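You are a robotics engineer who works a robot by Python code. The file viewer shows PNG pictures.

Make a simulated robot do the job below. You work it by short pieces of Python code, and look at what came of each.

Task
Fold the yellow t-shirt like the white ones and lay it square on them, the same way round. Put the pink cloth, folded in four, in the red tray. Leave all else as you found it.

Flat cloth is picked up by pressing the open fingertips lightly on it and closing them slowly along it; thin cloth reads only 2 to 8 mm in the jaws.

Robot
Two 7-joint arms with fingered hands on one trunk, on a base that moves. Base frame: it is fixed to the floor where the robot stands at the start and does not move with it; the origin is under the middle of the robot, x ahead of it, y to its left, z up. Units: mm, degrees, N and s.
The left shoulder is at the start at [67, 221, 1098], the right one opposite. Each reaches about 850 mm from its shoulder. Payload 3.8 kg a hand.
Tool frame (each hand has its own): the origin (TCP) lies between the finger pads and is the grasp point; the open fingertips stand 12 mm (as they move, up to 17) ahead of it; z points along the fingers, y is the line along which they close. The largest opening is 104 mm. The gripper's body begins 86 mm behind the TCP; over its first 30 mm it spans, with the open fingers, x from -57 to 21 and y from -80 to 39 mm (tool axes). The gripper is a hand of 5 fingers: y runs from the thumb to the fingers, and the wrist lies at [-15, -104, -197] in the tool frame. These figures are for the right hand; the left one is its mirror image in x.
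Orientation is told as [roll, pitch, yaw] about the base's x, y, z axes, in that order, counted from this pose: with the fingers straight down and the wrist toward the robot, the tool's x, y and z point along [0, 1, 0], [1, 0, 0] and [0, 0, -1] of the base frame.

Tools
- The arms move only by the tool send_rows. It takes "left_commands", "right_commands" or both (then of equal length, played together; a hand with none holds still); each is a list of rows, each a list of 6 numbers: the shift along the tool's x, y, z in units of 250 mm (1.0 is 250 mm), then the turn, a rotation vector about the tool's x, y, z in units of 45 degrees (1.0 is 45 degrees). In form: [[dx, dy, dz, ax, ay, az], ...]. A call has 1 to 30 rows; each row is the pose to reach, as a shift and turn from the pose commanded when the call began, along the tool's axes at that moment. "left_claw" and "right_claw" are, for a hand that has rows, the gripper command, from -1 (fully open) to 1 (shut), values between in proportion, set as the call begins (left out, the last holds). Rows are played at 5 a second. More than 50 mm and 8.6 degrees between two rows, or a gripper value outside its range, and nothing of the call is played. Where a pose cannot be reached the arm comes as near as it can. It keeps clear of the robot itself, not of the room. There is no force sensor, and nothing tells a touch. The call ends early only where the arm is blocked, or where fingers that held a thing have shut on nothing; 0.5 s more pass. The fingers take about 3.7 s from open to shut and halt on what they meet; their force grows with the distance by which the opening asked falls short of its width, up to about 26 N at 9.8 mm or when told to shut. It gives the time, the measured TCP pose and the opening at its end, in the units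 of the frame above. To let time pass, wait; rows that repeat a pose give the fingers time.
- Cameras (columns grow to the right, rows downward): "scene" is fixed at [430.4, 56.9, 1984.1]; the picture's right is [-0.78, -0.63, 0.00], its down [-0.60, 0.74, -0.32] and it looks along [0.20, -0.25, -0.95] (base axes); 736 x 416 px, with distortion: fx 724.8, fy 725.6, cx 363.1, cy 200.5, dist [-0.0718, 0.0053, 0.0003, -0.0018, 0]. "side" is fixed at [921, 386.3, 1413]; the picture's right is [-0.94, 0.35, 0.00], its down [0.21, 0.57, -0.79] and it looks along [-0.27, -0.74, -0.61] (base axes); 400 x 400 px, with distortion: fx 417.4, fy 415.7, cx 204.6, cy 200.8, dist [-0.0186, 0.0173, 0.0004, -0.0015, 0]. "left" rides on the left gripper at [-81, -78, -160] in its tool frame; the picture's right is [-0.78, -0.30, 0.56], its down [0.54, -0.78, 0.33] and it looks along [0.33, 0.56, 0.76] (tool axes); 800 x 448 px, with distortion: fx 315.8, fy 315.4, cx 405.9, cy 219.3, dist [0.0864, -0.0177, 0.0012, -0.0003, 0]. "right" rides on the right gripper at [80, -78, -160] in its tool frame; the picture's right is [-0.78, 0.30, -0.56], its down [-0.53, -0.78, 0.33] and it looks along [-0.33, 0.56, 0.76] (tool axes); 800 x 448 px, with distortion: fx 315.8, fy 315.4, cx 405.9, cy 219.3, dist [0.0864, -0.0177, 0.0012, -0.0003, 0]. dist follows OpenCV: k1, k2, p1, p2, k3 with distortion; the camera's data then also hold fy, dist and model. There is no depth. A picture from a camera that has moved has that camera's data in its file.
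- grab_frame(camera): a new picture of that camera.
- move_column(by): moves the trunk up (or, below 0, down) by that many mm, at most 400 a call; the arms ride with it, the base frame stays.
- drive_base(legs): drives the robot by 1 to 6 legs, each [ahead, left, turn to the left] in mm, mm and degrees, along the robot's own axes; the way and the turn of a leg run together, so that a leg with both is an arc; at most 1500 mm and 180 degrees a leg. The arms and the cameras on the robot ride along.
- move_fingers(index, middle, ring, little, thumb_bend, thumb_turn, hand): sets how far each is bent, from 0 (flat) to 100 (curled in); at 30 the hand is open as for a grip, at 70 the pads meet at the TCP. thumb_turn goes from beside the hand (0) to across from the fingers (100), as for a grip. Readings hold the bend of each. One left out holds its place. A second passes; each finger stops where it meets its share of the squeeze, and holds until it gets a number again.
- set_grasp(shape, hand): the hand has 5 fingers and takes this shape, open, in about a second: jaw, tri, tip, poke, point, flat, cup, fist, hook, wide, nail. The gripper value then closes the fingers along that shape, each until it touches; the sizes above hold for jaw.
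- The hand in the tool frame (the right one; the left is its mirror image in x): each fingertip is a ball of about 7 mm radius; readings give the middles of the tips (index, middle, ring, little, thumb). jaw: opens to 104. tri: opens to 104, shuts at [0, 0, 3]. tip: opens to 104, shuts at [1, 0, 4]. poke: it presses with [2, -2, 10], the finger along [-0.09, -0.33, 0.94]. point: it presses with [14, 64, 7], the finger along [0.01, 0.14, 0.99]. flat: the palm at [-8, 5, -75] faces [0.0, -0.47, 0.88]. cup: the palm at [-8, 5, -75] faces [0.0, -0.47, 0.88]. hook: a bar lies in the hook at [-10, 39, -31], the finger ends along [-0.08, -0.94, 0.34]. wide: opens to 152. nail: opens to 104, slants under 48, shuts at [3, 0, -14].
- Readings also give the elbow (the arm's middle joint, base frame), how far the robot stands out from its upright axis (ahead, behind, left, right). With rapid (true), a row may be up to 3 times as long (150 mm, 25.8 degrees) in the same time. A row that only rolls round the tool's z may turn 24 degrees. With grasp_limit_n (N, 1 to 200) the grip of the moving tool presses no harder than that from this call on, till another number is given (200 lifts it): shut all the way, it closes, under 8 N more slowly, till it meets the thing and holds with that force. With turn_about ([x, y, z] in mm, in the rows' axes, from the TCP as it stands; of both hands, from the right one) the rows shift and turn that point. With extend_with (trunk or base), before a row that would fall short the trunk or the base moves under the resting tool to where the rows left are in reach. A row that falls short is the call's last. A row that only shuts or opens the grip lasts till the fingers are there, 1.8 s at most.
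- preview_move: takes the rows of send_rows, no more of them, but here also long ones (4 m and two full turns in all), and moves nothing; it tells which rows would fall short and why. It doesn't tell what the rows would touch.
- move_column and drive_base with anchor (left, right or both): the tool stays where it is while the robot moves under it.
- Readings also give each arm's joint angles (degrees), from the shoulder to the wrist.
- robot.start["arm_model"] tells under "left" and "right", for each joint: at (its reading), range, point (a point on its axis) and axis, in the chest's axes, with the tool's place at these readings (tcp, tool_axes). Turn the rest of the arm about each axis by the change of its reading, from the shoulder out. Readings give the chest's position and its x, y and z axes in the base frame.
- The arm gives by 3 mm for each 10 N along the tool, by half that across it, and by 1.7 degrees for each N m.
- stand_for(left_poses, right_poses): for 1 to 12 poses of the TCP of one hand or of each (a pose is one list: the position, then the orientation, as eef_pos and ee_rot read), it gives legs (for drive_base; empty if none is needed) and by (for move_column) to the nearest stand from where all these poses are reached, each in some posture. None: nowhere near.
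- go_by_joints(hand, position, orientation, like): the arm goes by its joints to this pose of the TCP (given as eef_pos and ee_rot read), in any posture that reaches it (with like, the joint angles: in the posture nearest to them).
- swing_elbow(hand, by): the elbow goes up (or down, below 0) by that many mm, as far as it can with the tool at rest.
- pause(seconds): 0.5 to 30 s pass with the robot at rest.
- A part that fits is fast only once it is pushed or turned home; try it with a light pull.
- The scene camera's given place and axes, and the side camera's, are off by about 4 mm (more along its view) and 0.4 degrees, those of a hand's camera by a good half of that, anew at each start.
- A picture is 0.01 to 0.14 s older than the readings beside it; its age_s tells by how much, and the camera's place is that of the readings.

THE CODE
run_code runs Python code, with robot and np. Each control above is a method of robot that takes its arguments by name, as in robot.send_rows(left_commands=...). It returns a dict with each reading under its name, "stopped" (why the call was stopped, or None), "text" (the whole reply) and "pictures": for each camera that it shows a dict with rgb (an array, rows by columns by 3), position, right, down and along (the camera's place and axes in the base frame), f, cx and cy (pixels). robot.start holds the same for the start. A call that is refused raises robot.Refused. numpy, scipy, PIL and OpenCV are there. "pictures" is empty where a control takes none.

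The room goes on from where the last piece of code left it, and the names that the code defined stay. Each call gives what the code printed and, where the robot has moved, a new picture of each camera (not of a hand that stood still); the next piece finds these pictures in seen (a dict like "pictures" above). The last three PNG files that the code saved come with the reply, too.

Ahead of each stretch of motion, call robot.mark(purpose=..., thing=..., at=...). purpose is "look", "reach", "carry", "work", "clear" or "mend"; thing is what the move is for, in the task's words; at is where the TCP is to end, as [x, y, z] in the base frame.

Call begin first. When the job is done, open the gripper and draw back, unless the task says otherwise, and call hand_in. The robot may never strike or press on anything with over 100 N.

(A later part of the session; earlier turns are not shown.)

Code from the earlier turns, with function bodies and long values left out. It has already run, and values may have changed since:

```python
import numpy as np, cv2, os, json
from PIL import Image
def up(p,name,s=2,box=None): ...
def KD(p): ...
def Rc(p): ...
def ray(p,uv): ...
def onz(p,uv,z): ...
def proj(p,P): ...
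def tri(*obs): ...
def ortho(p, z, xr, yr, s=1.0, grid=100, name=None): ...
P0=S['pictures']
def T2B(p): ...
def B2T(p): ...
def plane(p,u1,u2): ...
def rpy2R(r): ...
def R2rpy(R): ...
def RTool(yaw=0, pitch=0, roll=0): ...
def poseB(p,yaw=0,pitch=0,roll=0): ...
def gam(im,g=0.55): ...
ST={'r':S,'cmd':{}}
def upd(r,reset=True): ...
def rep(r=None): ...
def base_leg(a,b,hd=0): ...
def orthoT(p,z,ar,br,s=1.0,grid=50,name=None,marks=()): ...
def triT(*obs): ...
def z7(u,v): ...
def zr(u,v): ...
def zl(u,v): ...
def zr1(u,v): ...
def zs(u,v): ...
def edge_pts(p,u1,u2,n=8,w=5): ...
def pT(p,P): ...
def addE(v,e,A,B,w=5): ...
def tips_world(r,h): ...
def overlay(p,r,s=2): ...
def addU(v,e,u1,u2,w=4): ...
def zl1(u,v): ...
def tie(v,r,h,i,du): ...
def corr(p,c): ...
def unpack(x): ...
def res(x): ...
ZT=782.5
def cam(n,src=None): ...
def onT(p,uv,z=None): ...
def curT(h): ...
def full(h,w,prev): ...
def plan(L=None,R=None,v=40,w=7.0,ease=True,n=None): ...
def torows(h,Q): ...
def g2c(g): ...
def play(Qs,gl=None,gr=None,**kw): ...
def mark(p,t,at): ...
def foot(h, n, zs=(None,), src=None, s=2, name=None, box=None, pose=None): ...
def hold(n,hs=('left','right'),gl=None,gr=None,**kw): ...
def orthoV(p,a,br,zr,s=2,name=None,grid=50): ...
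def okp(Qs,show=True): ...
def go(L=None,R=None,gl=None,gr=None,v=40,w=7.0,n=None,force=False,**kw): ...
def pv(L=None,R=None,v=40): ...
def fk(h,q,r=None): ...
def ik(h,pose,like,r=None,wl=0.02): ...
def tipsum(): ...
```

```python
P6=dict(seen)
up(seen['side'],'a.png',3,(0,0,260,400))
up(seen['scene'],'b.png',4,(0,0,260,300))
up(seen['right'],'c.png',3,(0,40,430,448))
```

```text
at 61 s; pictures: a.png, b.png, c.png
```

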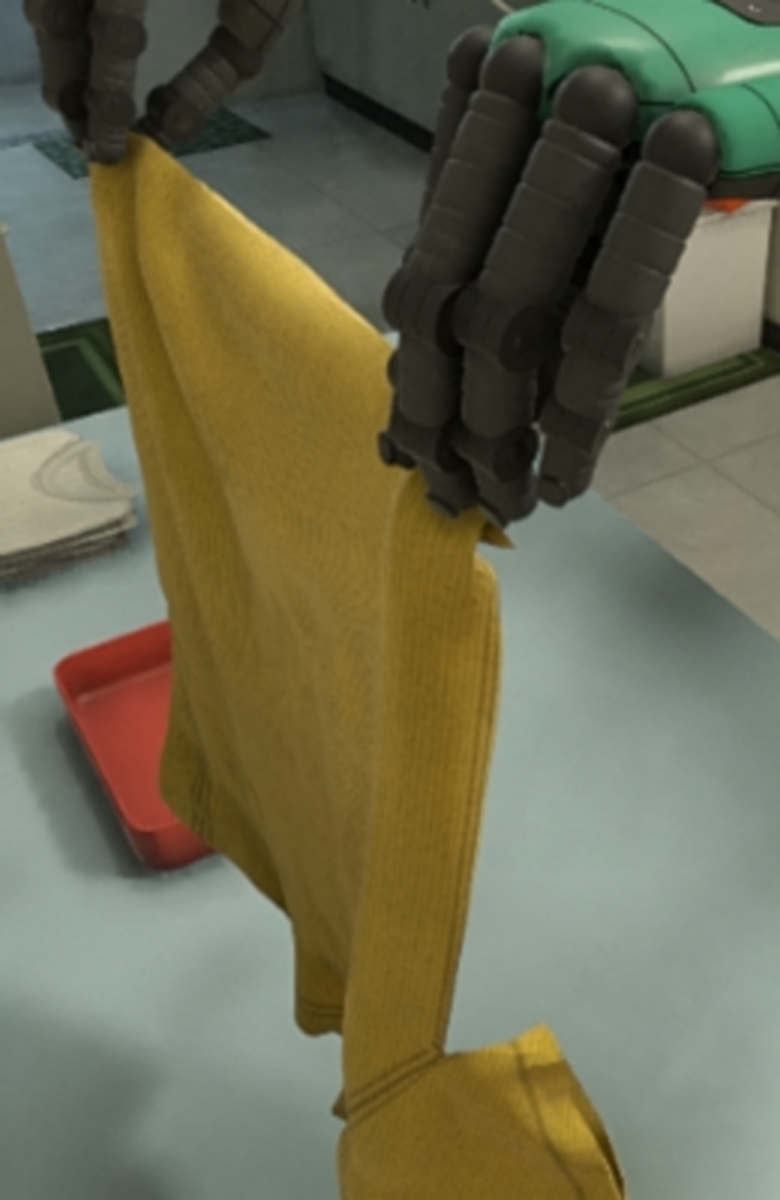

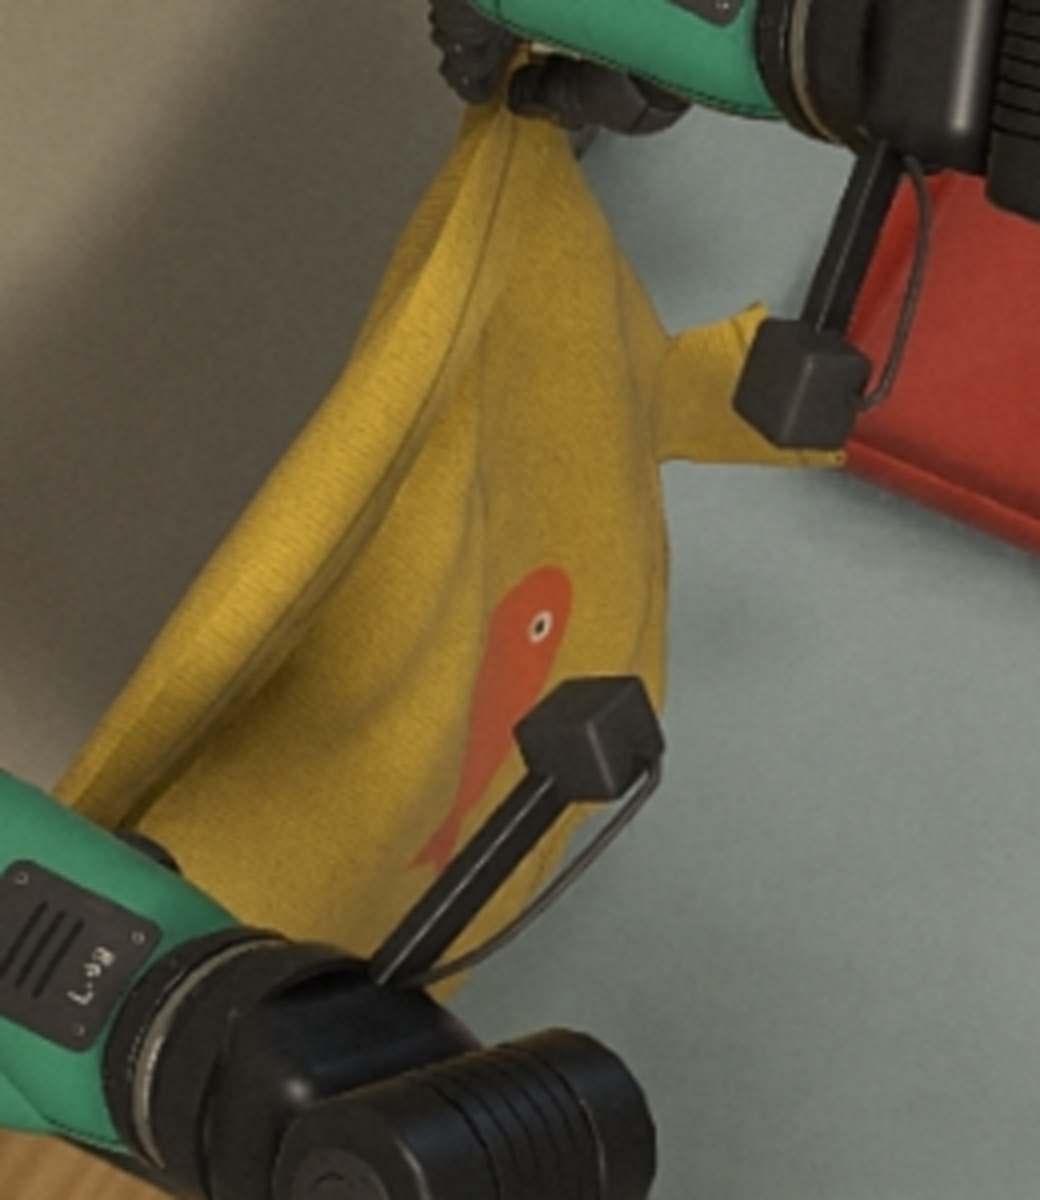

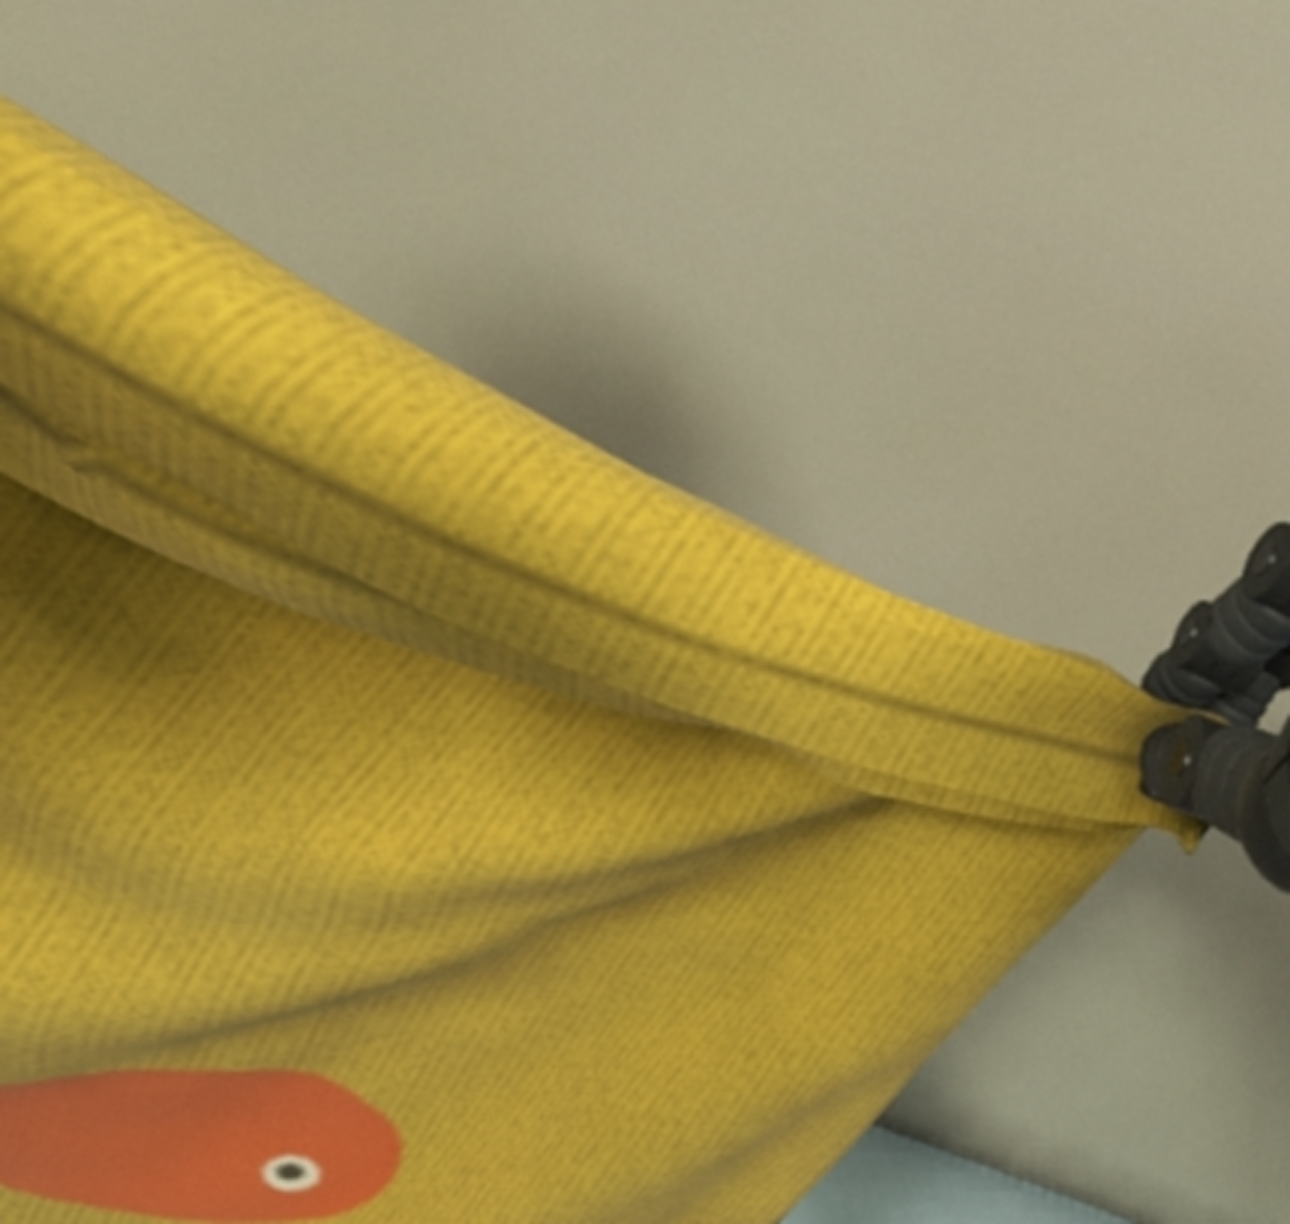

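```python
L=[[445,8,1205,4,-36],[435,10,1160,5,-35],[380,6,1110,5,-28],[310,2,1050,5,-20]]
R=[[x[0]+23,x[1]-267]+x[2:] for x in L]
mark('work','yellow t-shirt',[48,-19,795])
go(L,R,v=25); rep()
```

```text
t 64.2 stopped None base T [-315. -235.] 0.0 chest [-317. -237. 1209.] trunk [-281.0, 176.0]
  left [3.101e+02 7.000e-01 1.050e+03] ypr [  5.  -20.2  -0.1] gap 0.0 elbow [-103.  220. 1230.] q [105, 59, -103, 106, 40, -55, 72]
  right [ 332.3 -265.7 1051.4] ypr [  4.8 -20.2   0.2] gap 0.0 elbow [ -30. -518. 1060.] q [60, 16, -46, 92, 13, -76, 42]
at 64 s; pictures: scene, right, left, side
```

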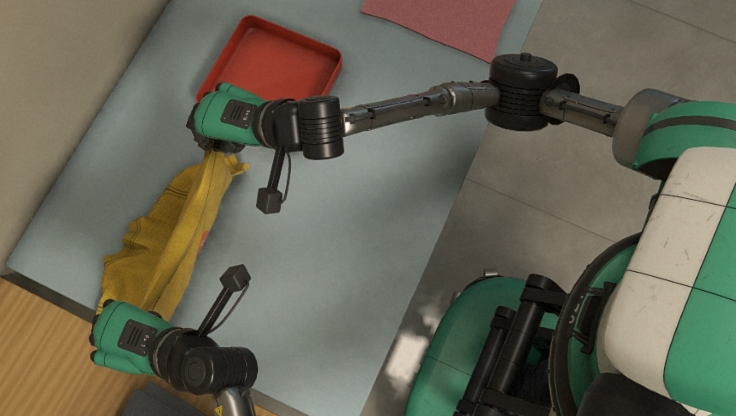

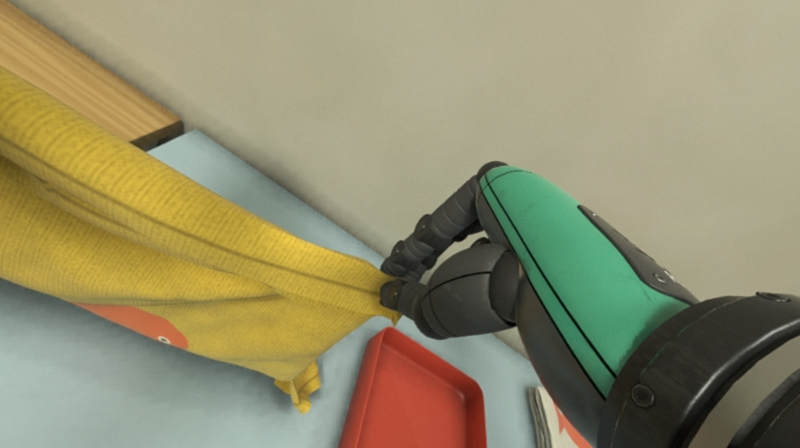

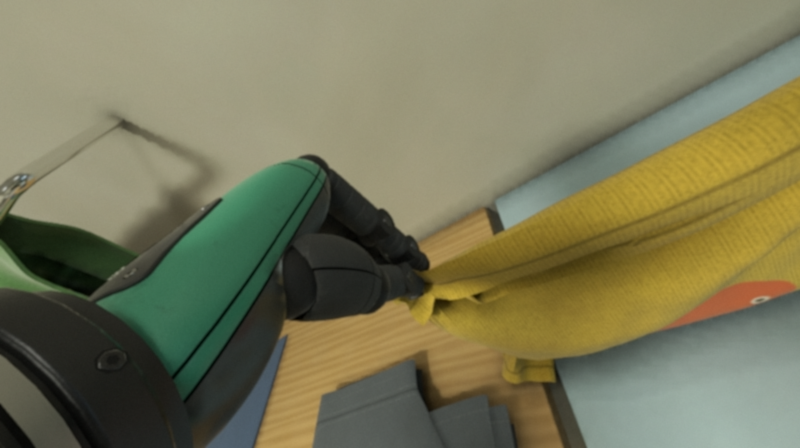

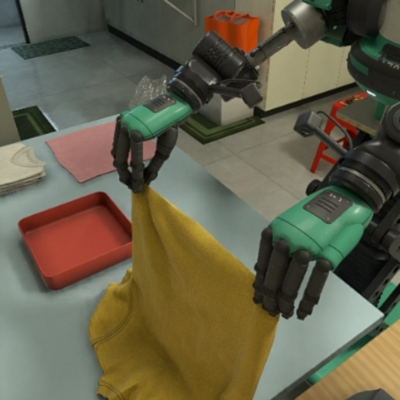

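```python
P7=dict(seen)
orthoT(cam('right'),ZT+8,(250,520),(-420,-120),3.5,name='a.png')
orthoT(cam('left'),ZT+8,(250,520),(-120,180),3.5,name='b.png')
up(seen['scene'],'c.png',5,(80,130,280,340))
```

```text
at 64 s; pictures: a.png, b.png, c.png
```

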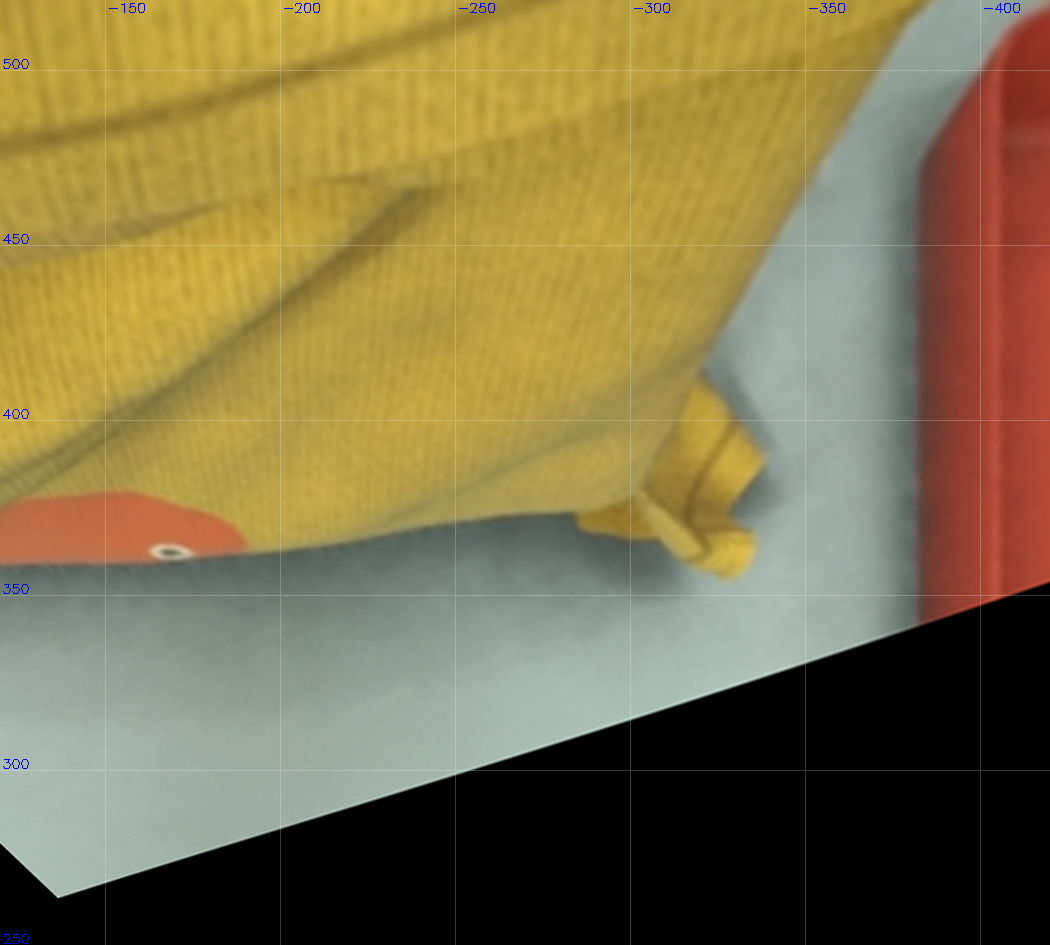

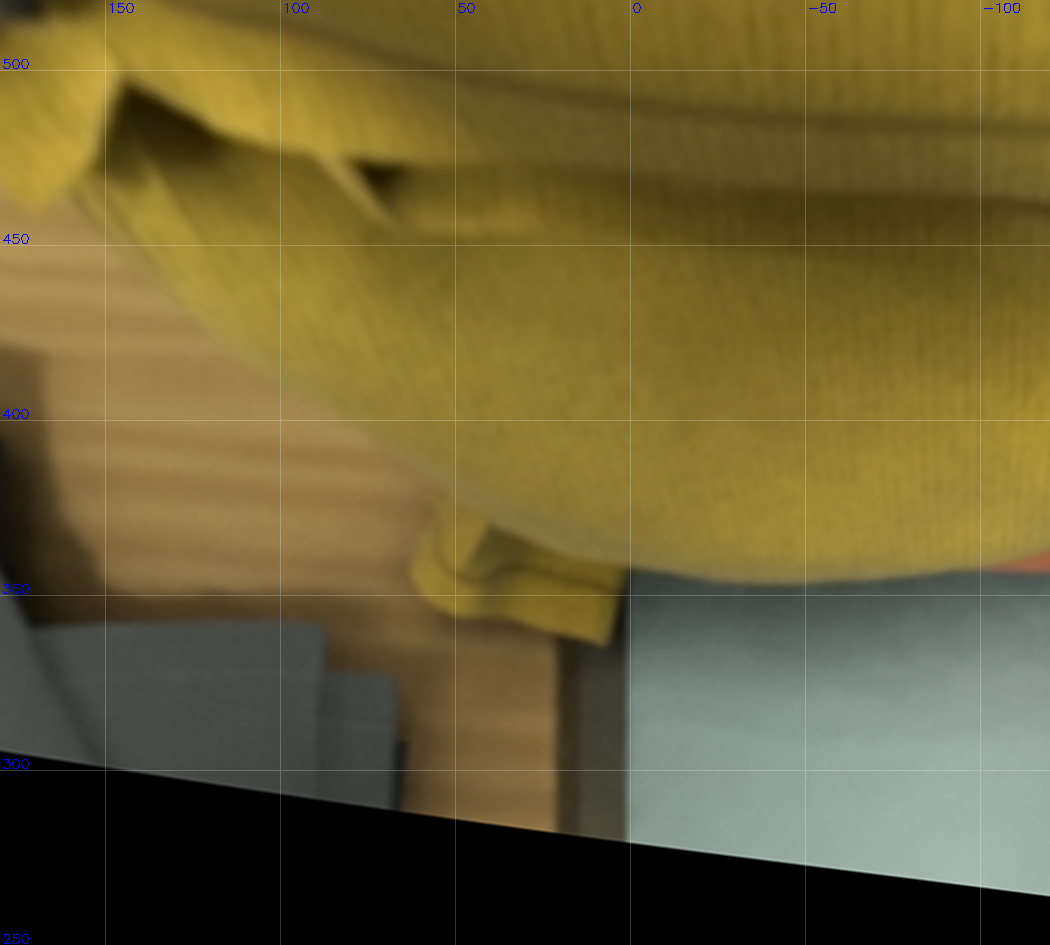

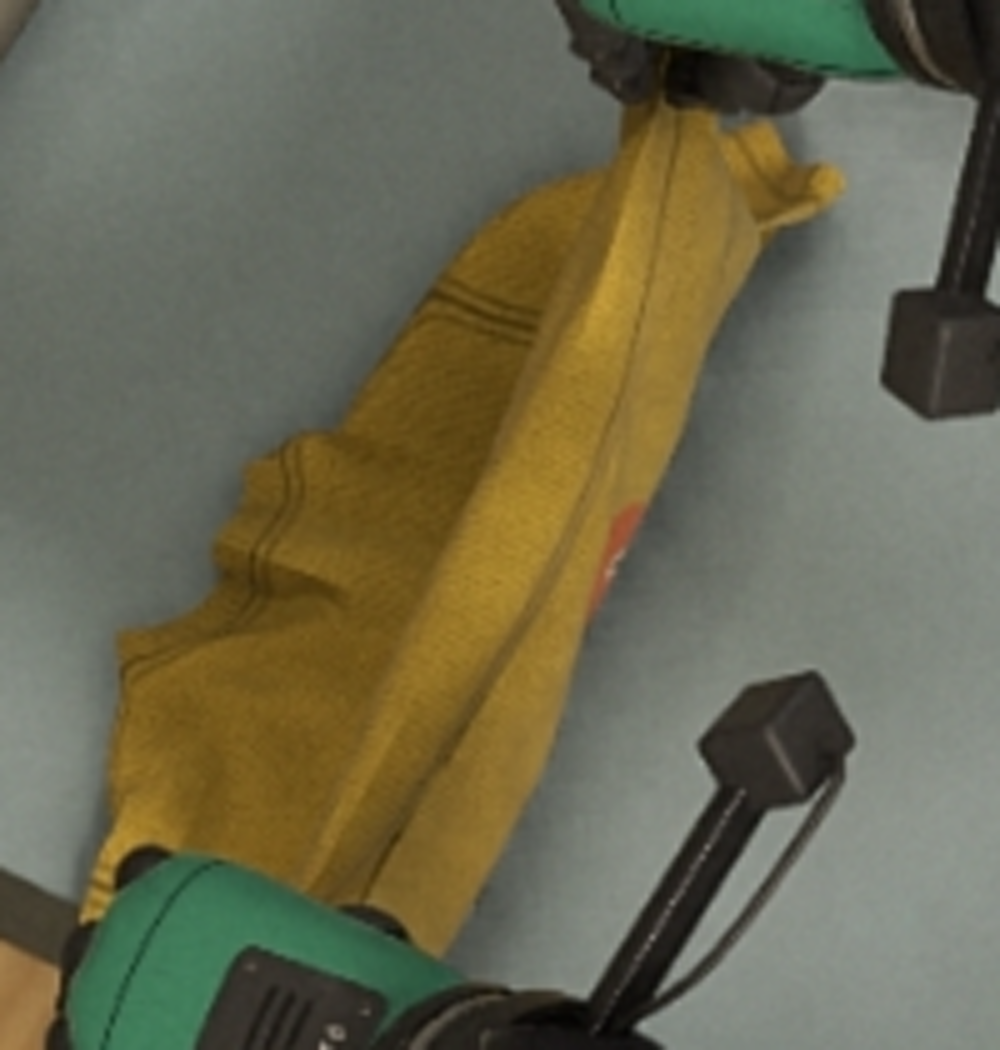

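```python
L=[[200,-18,945,5,-10],[100,-32,855,3,-3],[42,-37,818,0,0],[50,-37,796,0,0]]
R=[[223,-285,945,5,-10],[123,-299,855,6,-3],[65,-304,818,8,0],[73,-304,795,8,0]]
go(L,R,v=[25,25,20,10]); rep(); tipsum()
```

```text
t 69.3 stopped None base T [-315. -235.] 0.0 chest [-317. -237. 1209.] trunk [-281.0, 176.0]
  left [ 49.3 -37.6 797.8] ypr [0.1 0.  0.2] gap 0.0 elbow [-153.  245. 1157.] q [80, 68, -120, 132, 11, -60, 95]
  right [  73.1 -304.2  796. ] ypr [ 8.1 -0.2  0.2] gap 0.0 elbow [-192. -620.  977.] q [22, 38, -57, 123, 4, -76, 57]
   left idx-thumb 13.2 mid-thumb 14.4 dz 1.8 [67.0, 70.0, 72.0, 72.0, 70.0, 100.0]
   right idx-thumb 16.3 mid-thumb 16.7 dz 1.0 [69.0, 70.0, 72.0, 72.0, 70.0, 100.0]
at 69 s; pictures: scene, right, left, side
```

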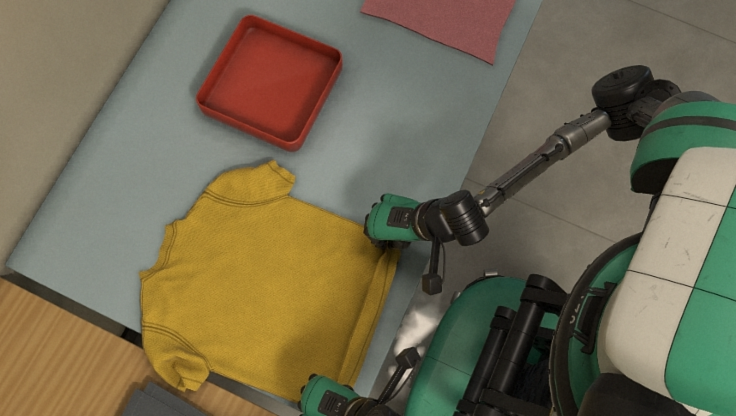

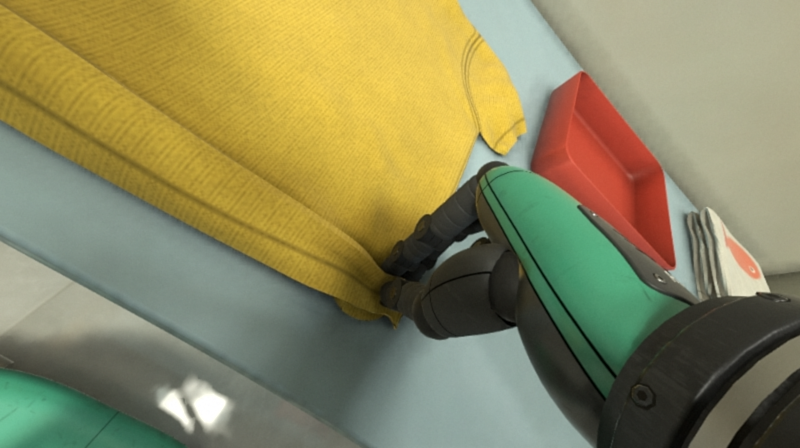

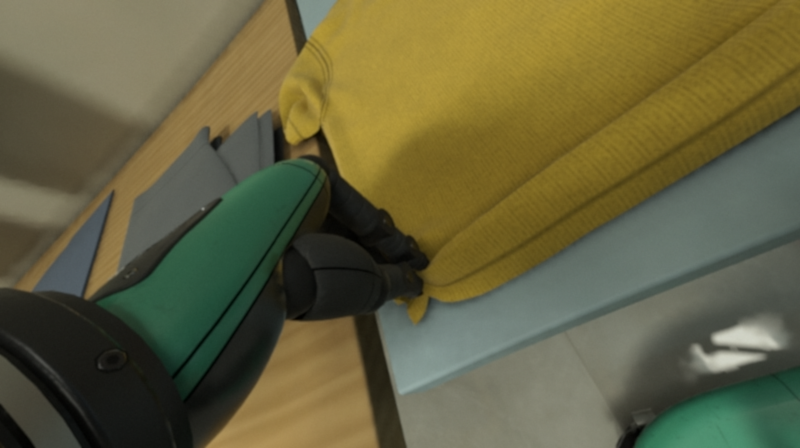

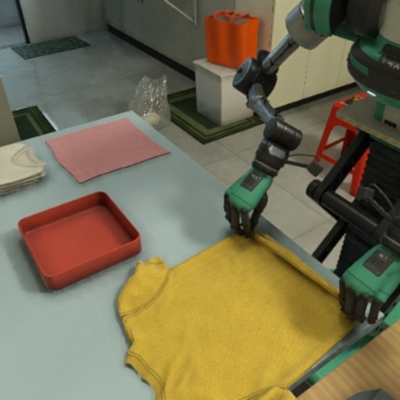

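```python
mark('clear','yellow t-shirt',[60,-40,880])
Q=plan([[36,-37,795]],[[57,-306,794]],n=4,ease=False); Q={h:np.vstack([q,np.tile(q[-1],(2,1))]) for h,q in Q.items()}
if okp(Q): play(Q,gl=40,gr=40)
tipsum()
go([[38,-37,830],[70,-20,900,-20]],[[59,-306,830],[110,-340,900,15]],v=[18,35]); rep()
```

```text
left idx-thumb 40.9 mid-thumb 42.6 dz 0.9 [55.0, 56.0, 56.0, 56.0, 61.0, 100.0]
   right idx-thumb 55.5 mid-thumb 58.1 dz 1.2 [55.0, 54.0, 55.0, 55.0, 55.0, 100.0]
t 73.5 stopped None base T [-315. -235.] 0.0 chest [-317. -237. 1209.] trunk [-281.0, 176.0]
  left [ 69.5 -20.6 901.1] ypr [-19.8   0.3   0. ] gap 40.3 elbow [-223.  272. 1194.] q [93, 85, -112, 138, 44, -47, 50]
  right [ 109.9 -340.1  900.8] ypr [15.  -0.2  0.1] gap 38.4 elbow [-161. -650. 1017.] q [31, 45, -45, 130, 27, -81, 45]
at 74 s; pictures: scene, right, left, side
```

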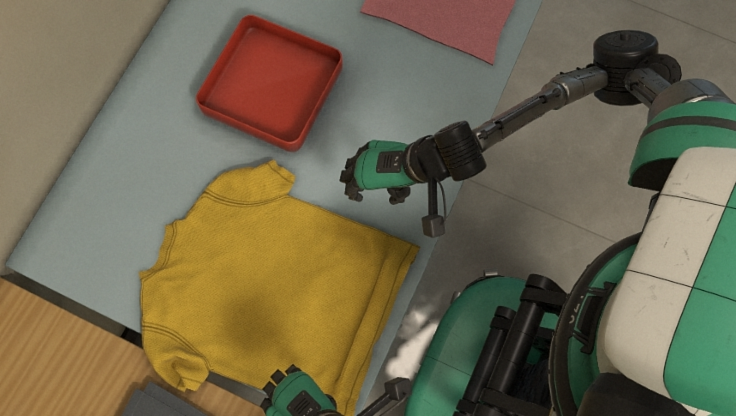

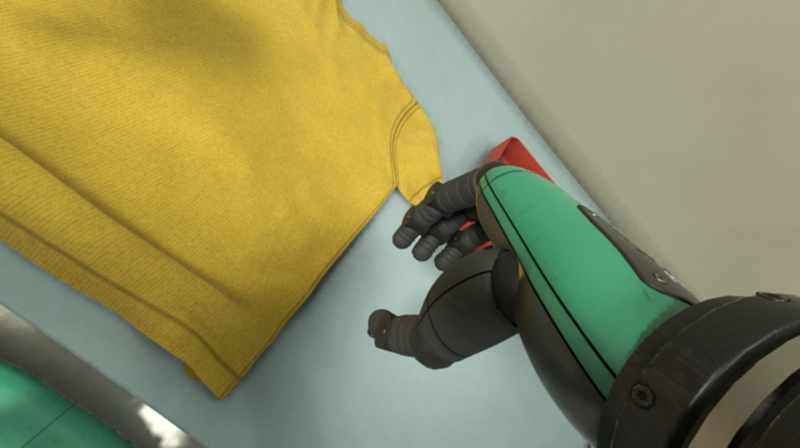

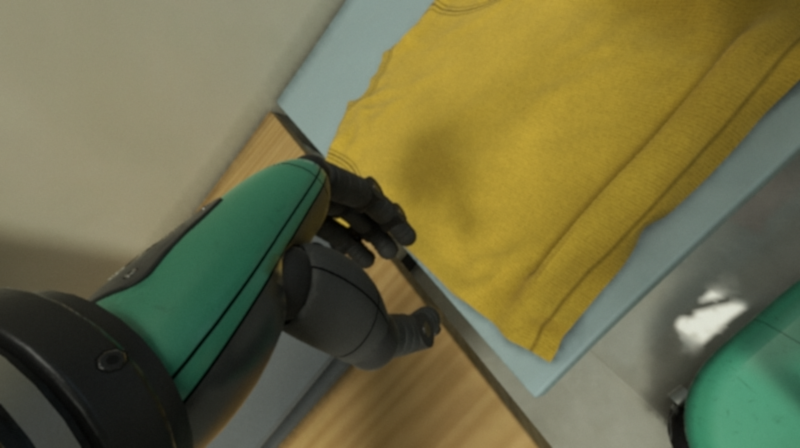

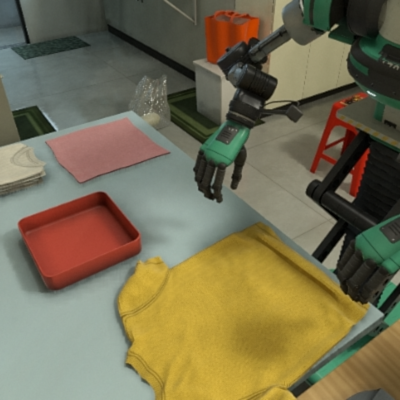

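```python
P8=dict(seen)
orthoT(cam('scene'),ZT+4,(-20,520),(-420,120),2.2,name='a.png')
a=orthoT(cam('right'),ZT+4,(-20,160),(-360,-120),3); b=orthoT(cam('left'),ZT+4,(-20,160),(-220,20),3)
Image.fromarray(np.hstack([b,a])).save('b.png')
a=orthoT(cam('right',P0),812,(320,640),(-1000,-720),2.6); b=orthoT(cam('side',P0),812,(320,640),(-1000,-720),2.6)
Image.fromarray(np.hstack([a,b])).save('c.png')
```

```text
at 74 s; pictures: a.png, b.png, c.png
```

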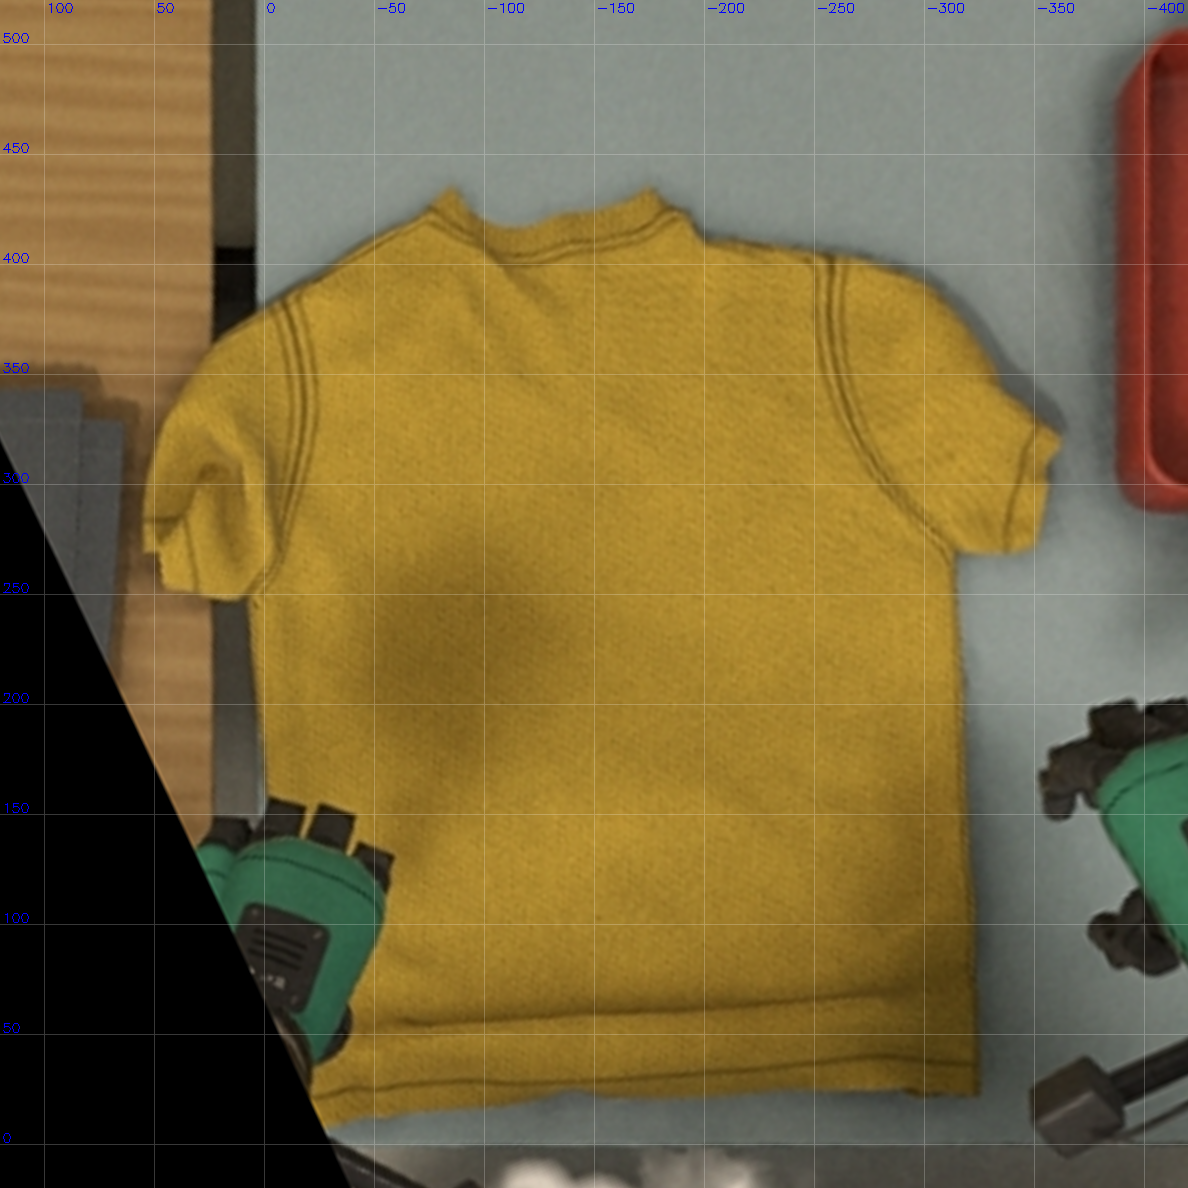

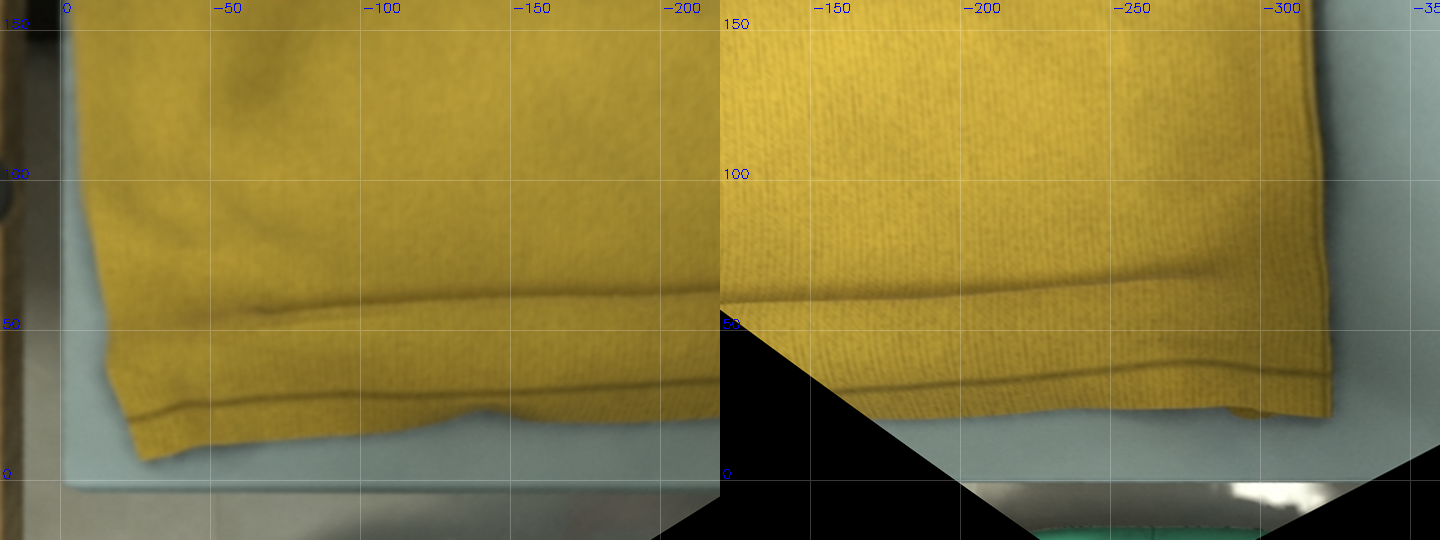

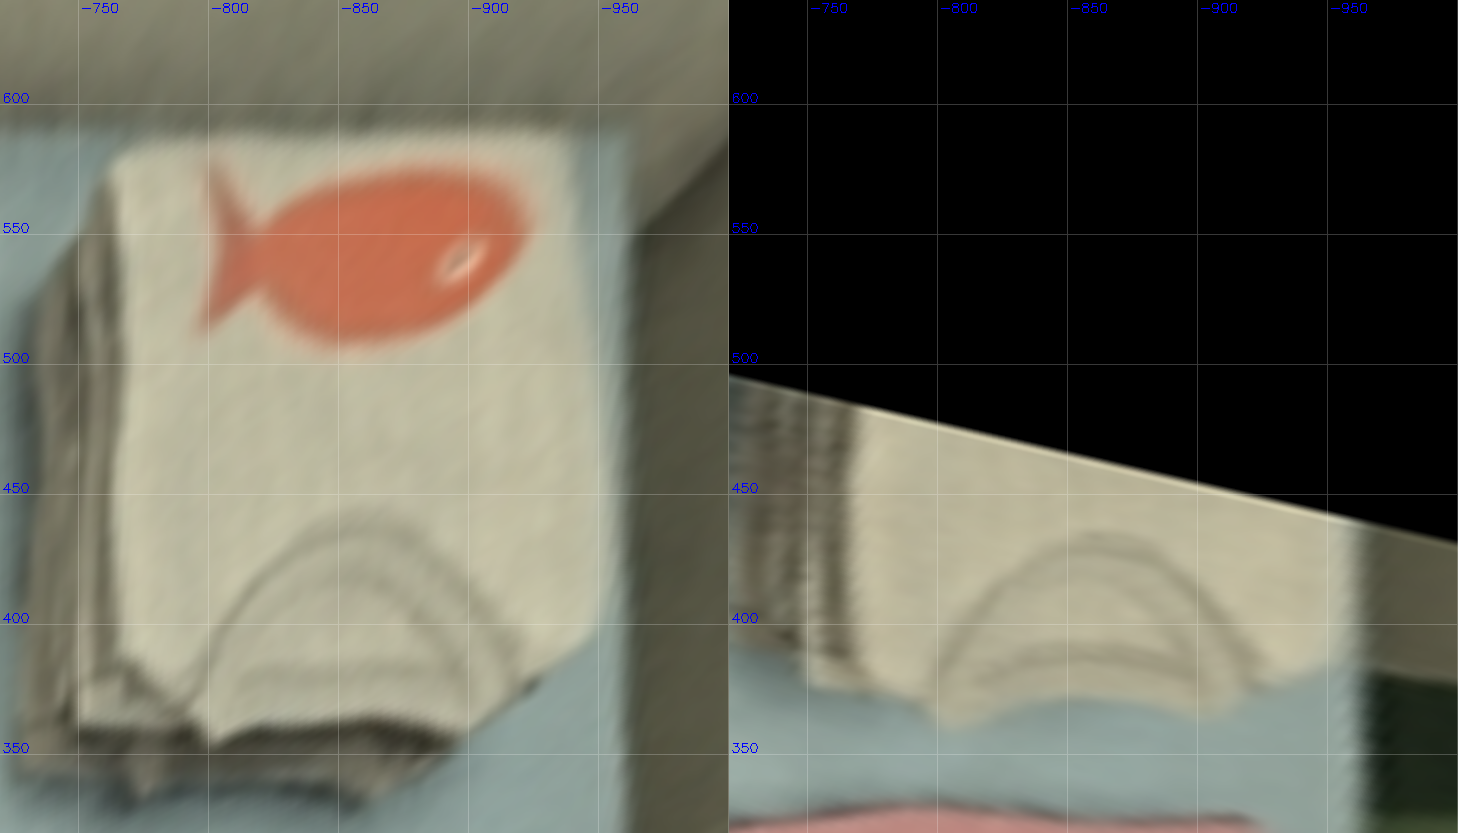

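```python
up(gam(seen['right']['rgb'],0.8),'a.png',4,(0,120,330,420))
up(gam(seen['left']['rgb'],0.8),'b.png',4,(470,0,800,380))
a=orthoT(cam('side'),ZT+4,(-30,130),(-360,20),3.2); b=orthoT(cam('scene'),ZT+4,(-30,130),(-360,20),3.2)
Image.fromarray(np.vstack([a,b])).save('c.png')
```

```text
at 74 s; pictures: a.png, b.png, c.png
```

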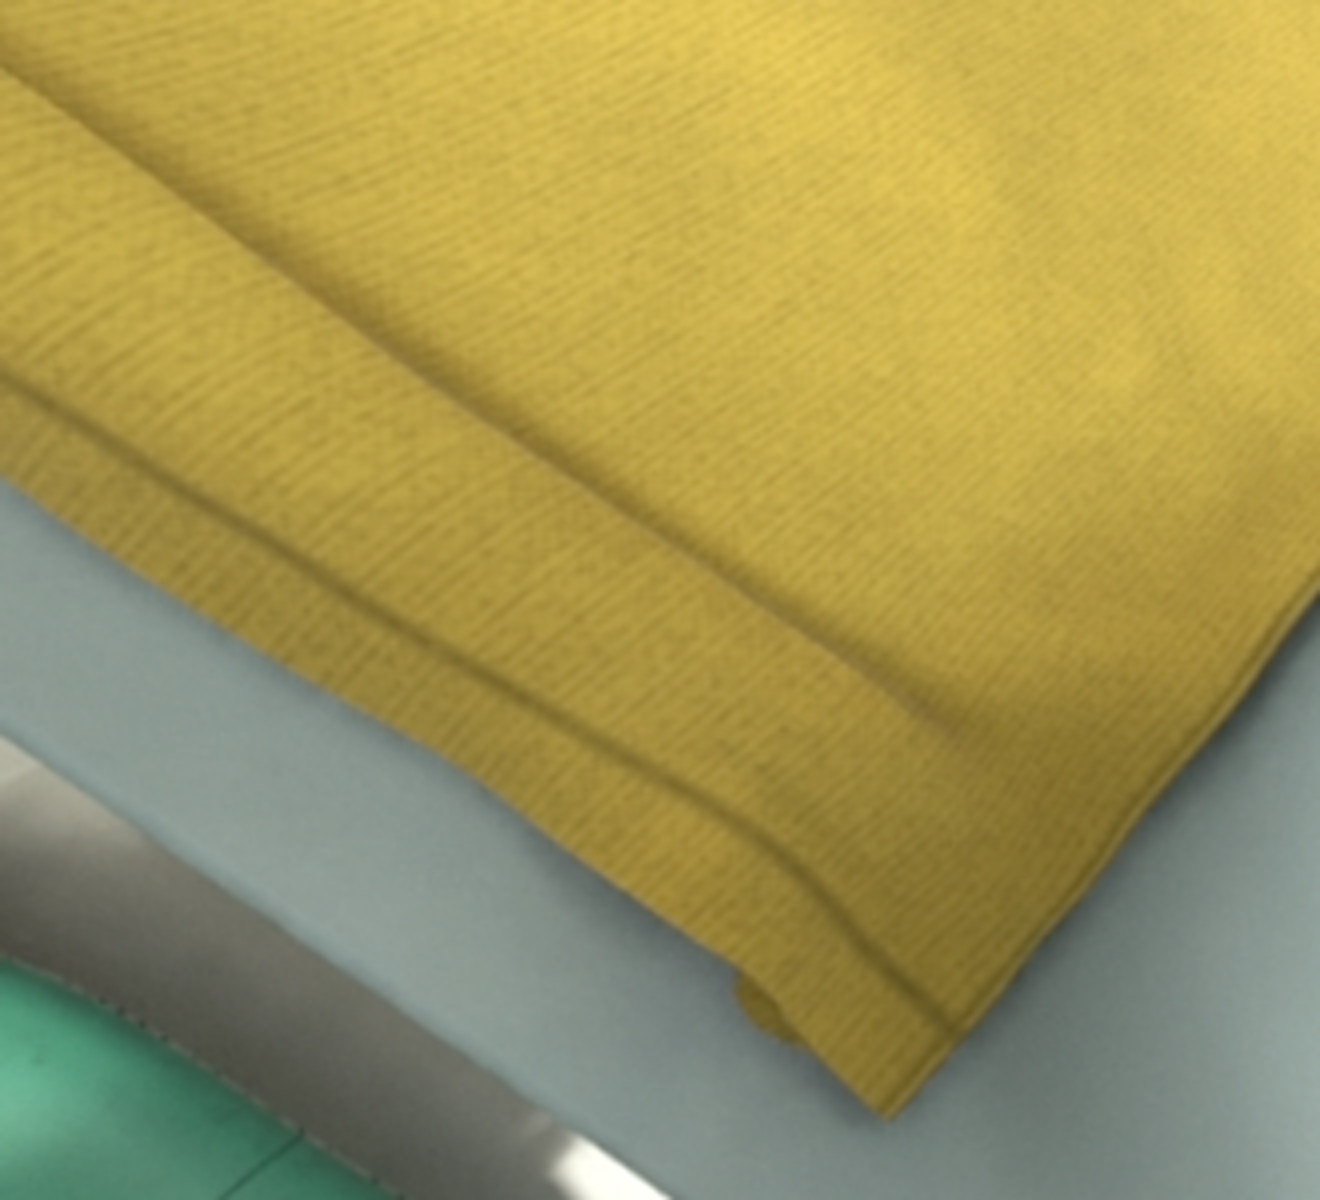

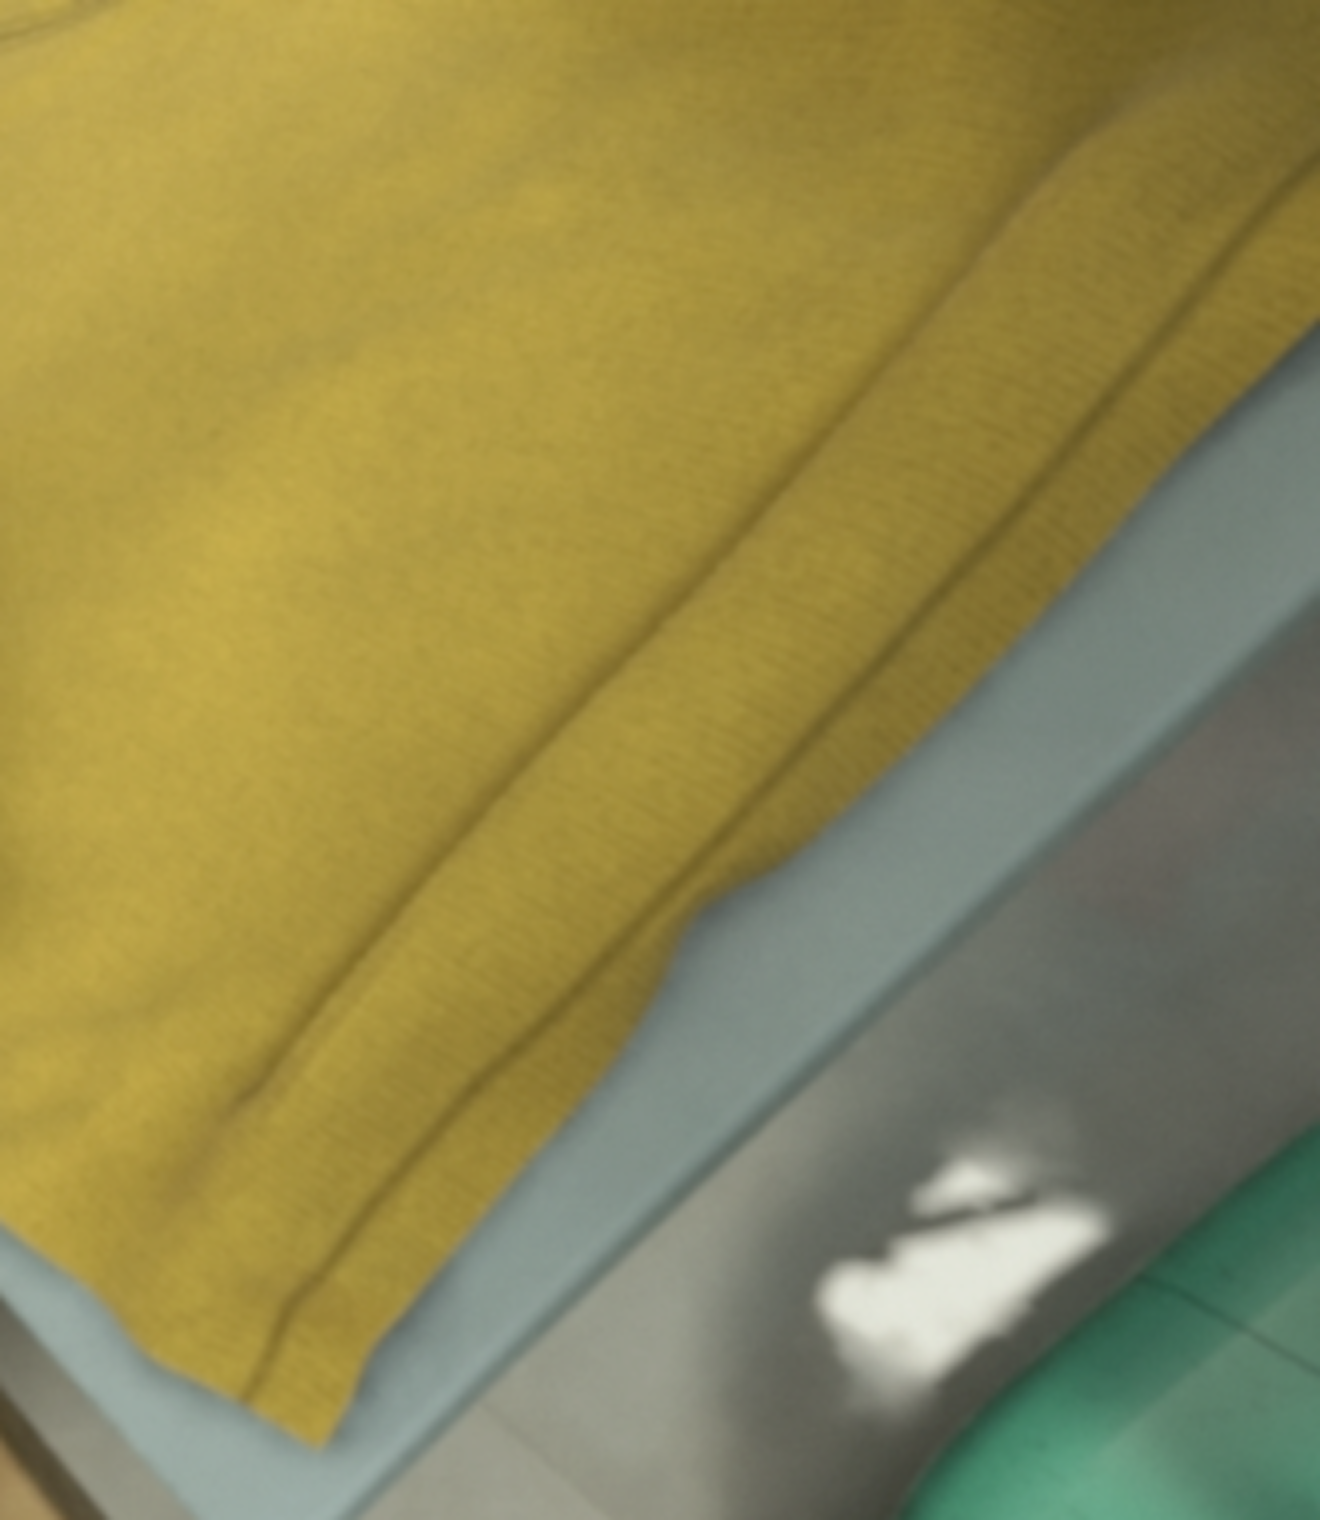

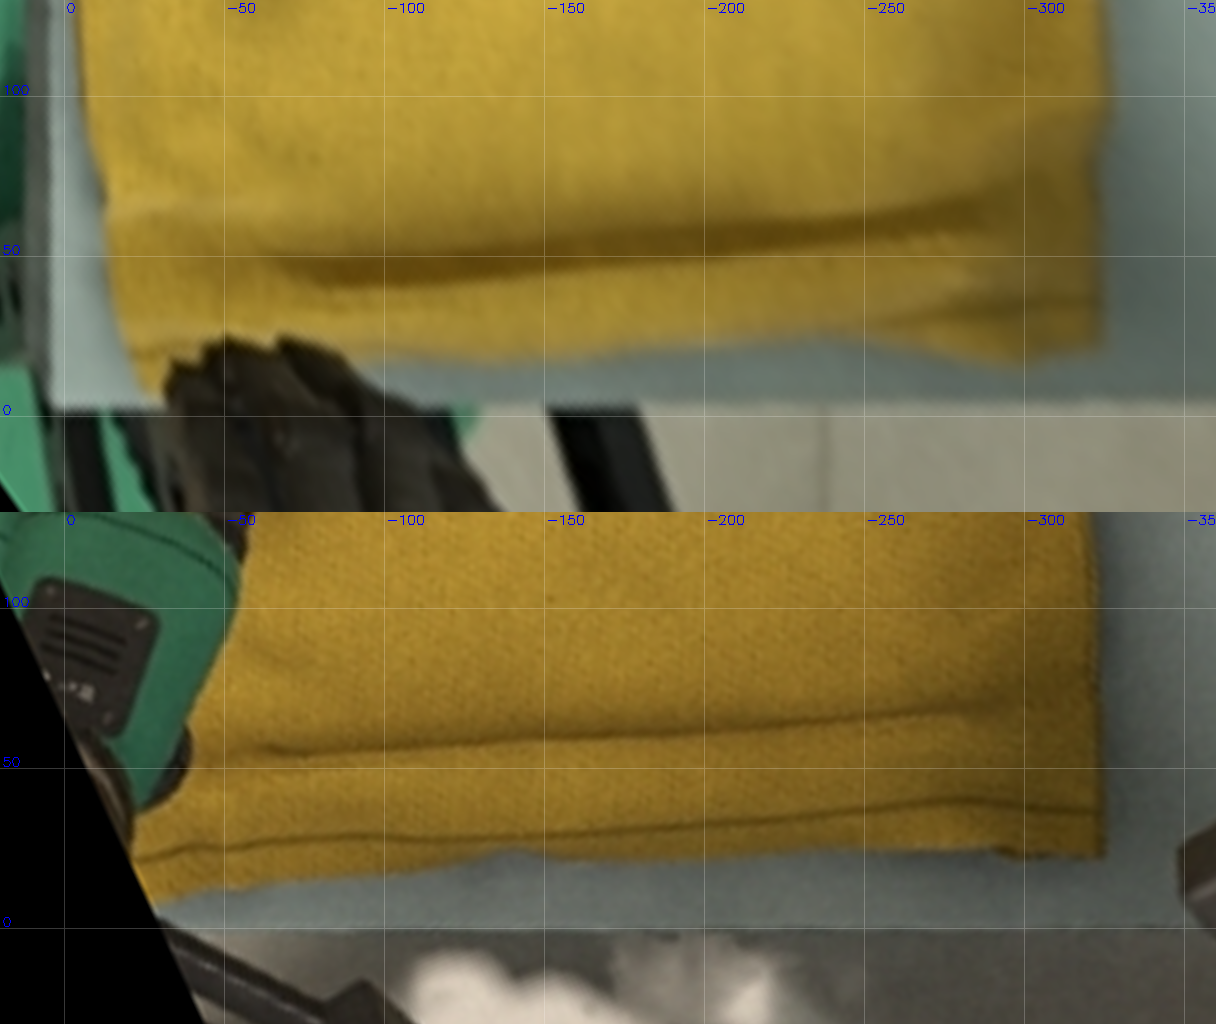

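```python
L=[[45,-40,860,-60],[34,-48,825,-80,0,0]];R=[[65,-305,860,60],[48,-293,825,88,0,0]]
L2=[[34,-48,793],[34,-62,793],[30,-62,850]];R2=[[48,-293,793],[48,-279,793],[44,-279,850]]
if pv(L+L2,R+R2):
    mark('reach','yellow t-shirt hem',[34,-48,793])
    go(L,R,gl=30,gr=30,v=35,w=8); rep()
    pr=robot.grab_frame(camera='right')['pictures']; pl=robot.grab_frame(camera='left')['pictures']
    a=foot('left','left',(795,),src=pl,s=2,box=(330,60,780,448)); b=foot('right','right',(795,),src=pr,s=2,box=(50,60,500,448))
    Image.fromarray(np.hstack([a,b])).save('a.png')
```

```text
preview ok
t 76.1 stopped None base T [-315. -235.] 0.0 chest [-317. -237. 1209.] trunk [-281.0, 176.0]
  left [ 33.7 -48.3 825.8] ypr [-80.   0.   0.] gap 30.4 elbow [-176.  258. 1184.] q [90, 74, -119, 120, 104, -34, -53]
  right [  47.5 -292.5  824.7] ypr [88.  -0.2 -0.2] gap 30.4 elbow [-148. -655. 1032.] q [37, 47, -57, 114, 74, -61, -38]
at 76 s; pictures: scene, right, left, side, a.png
```

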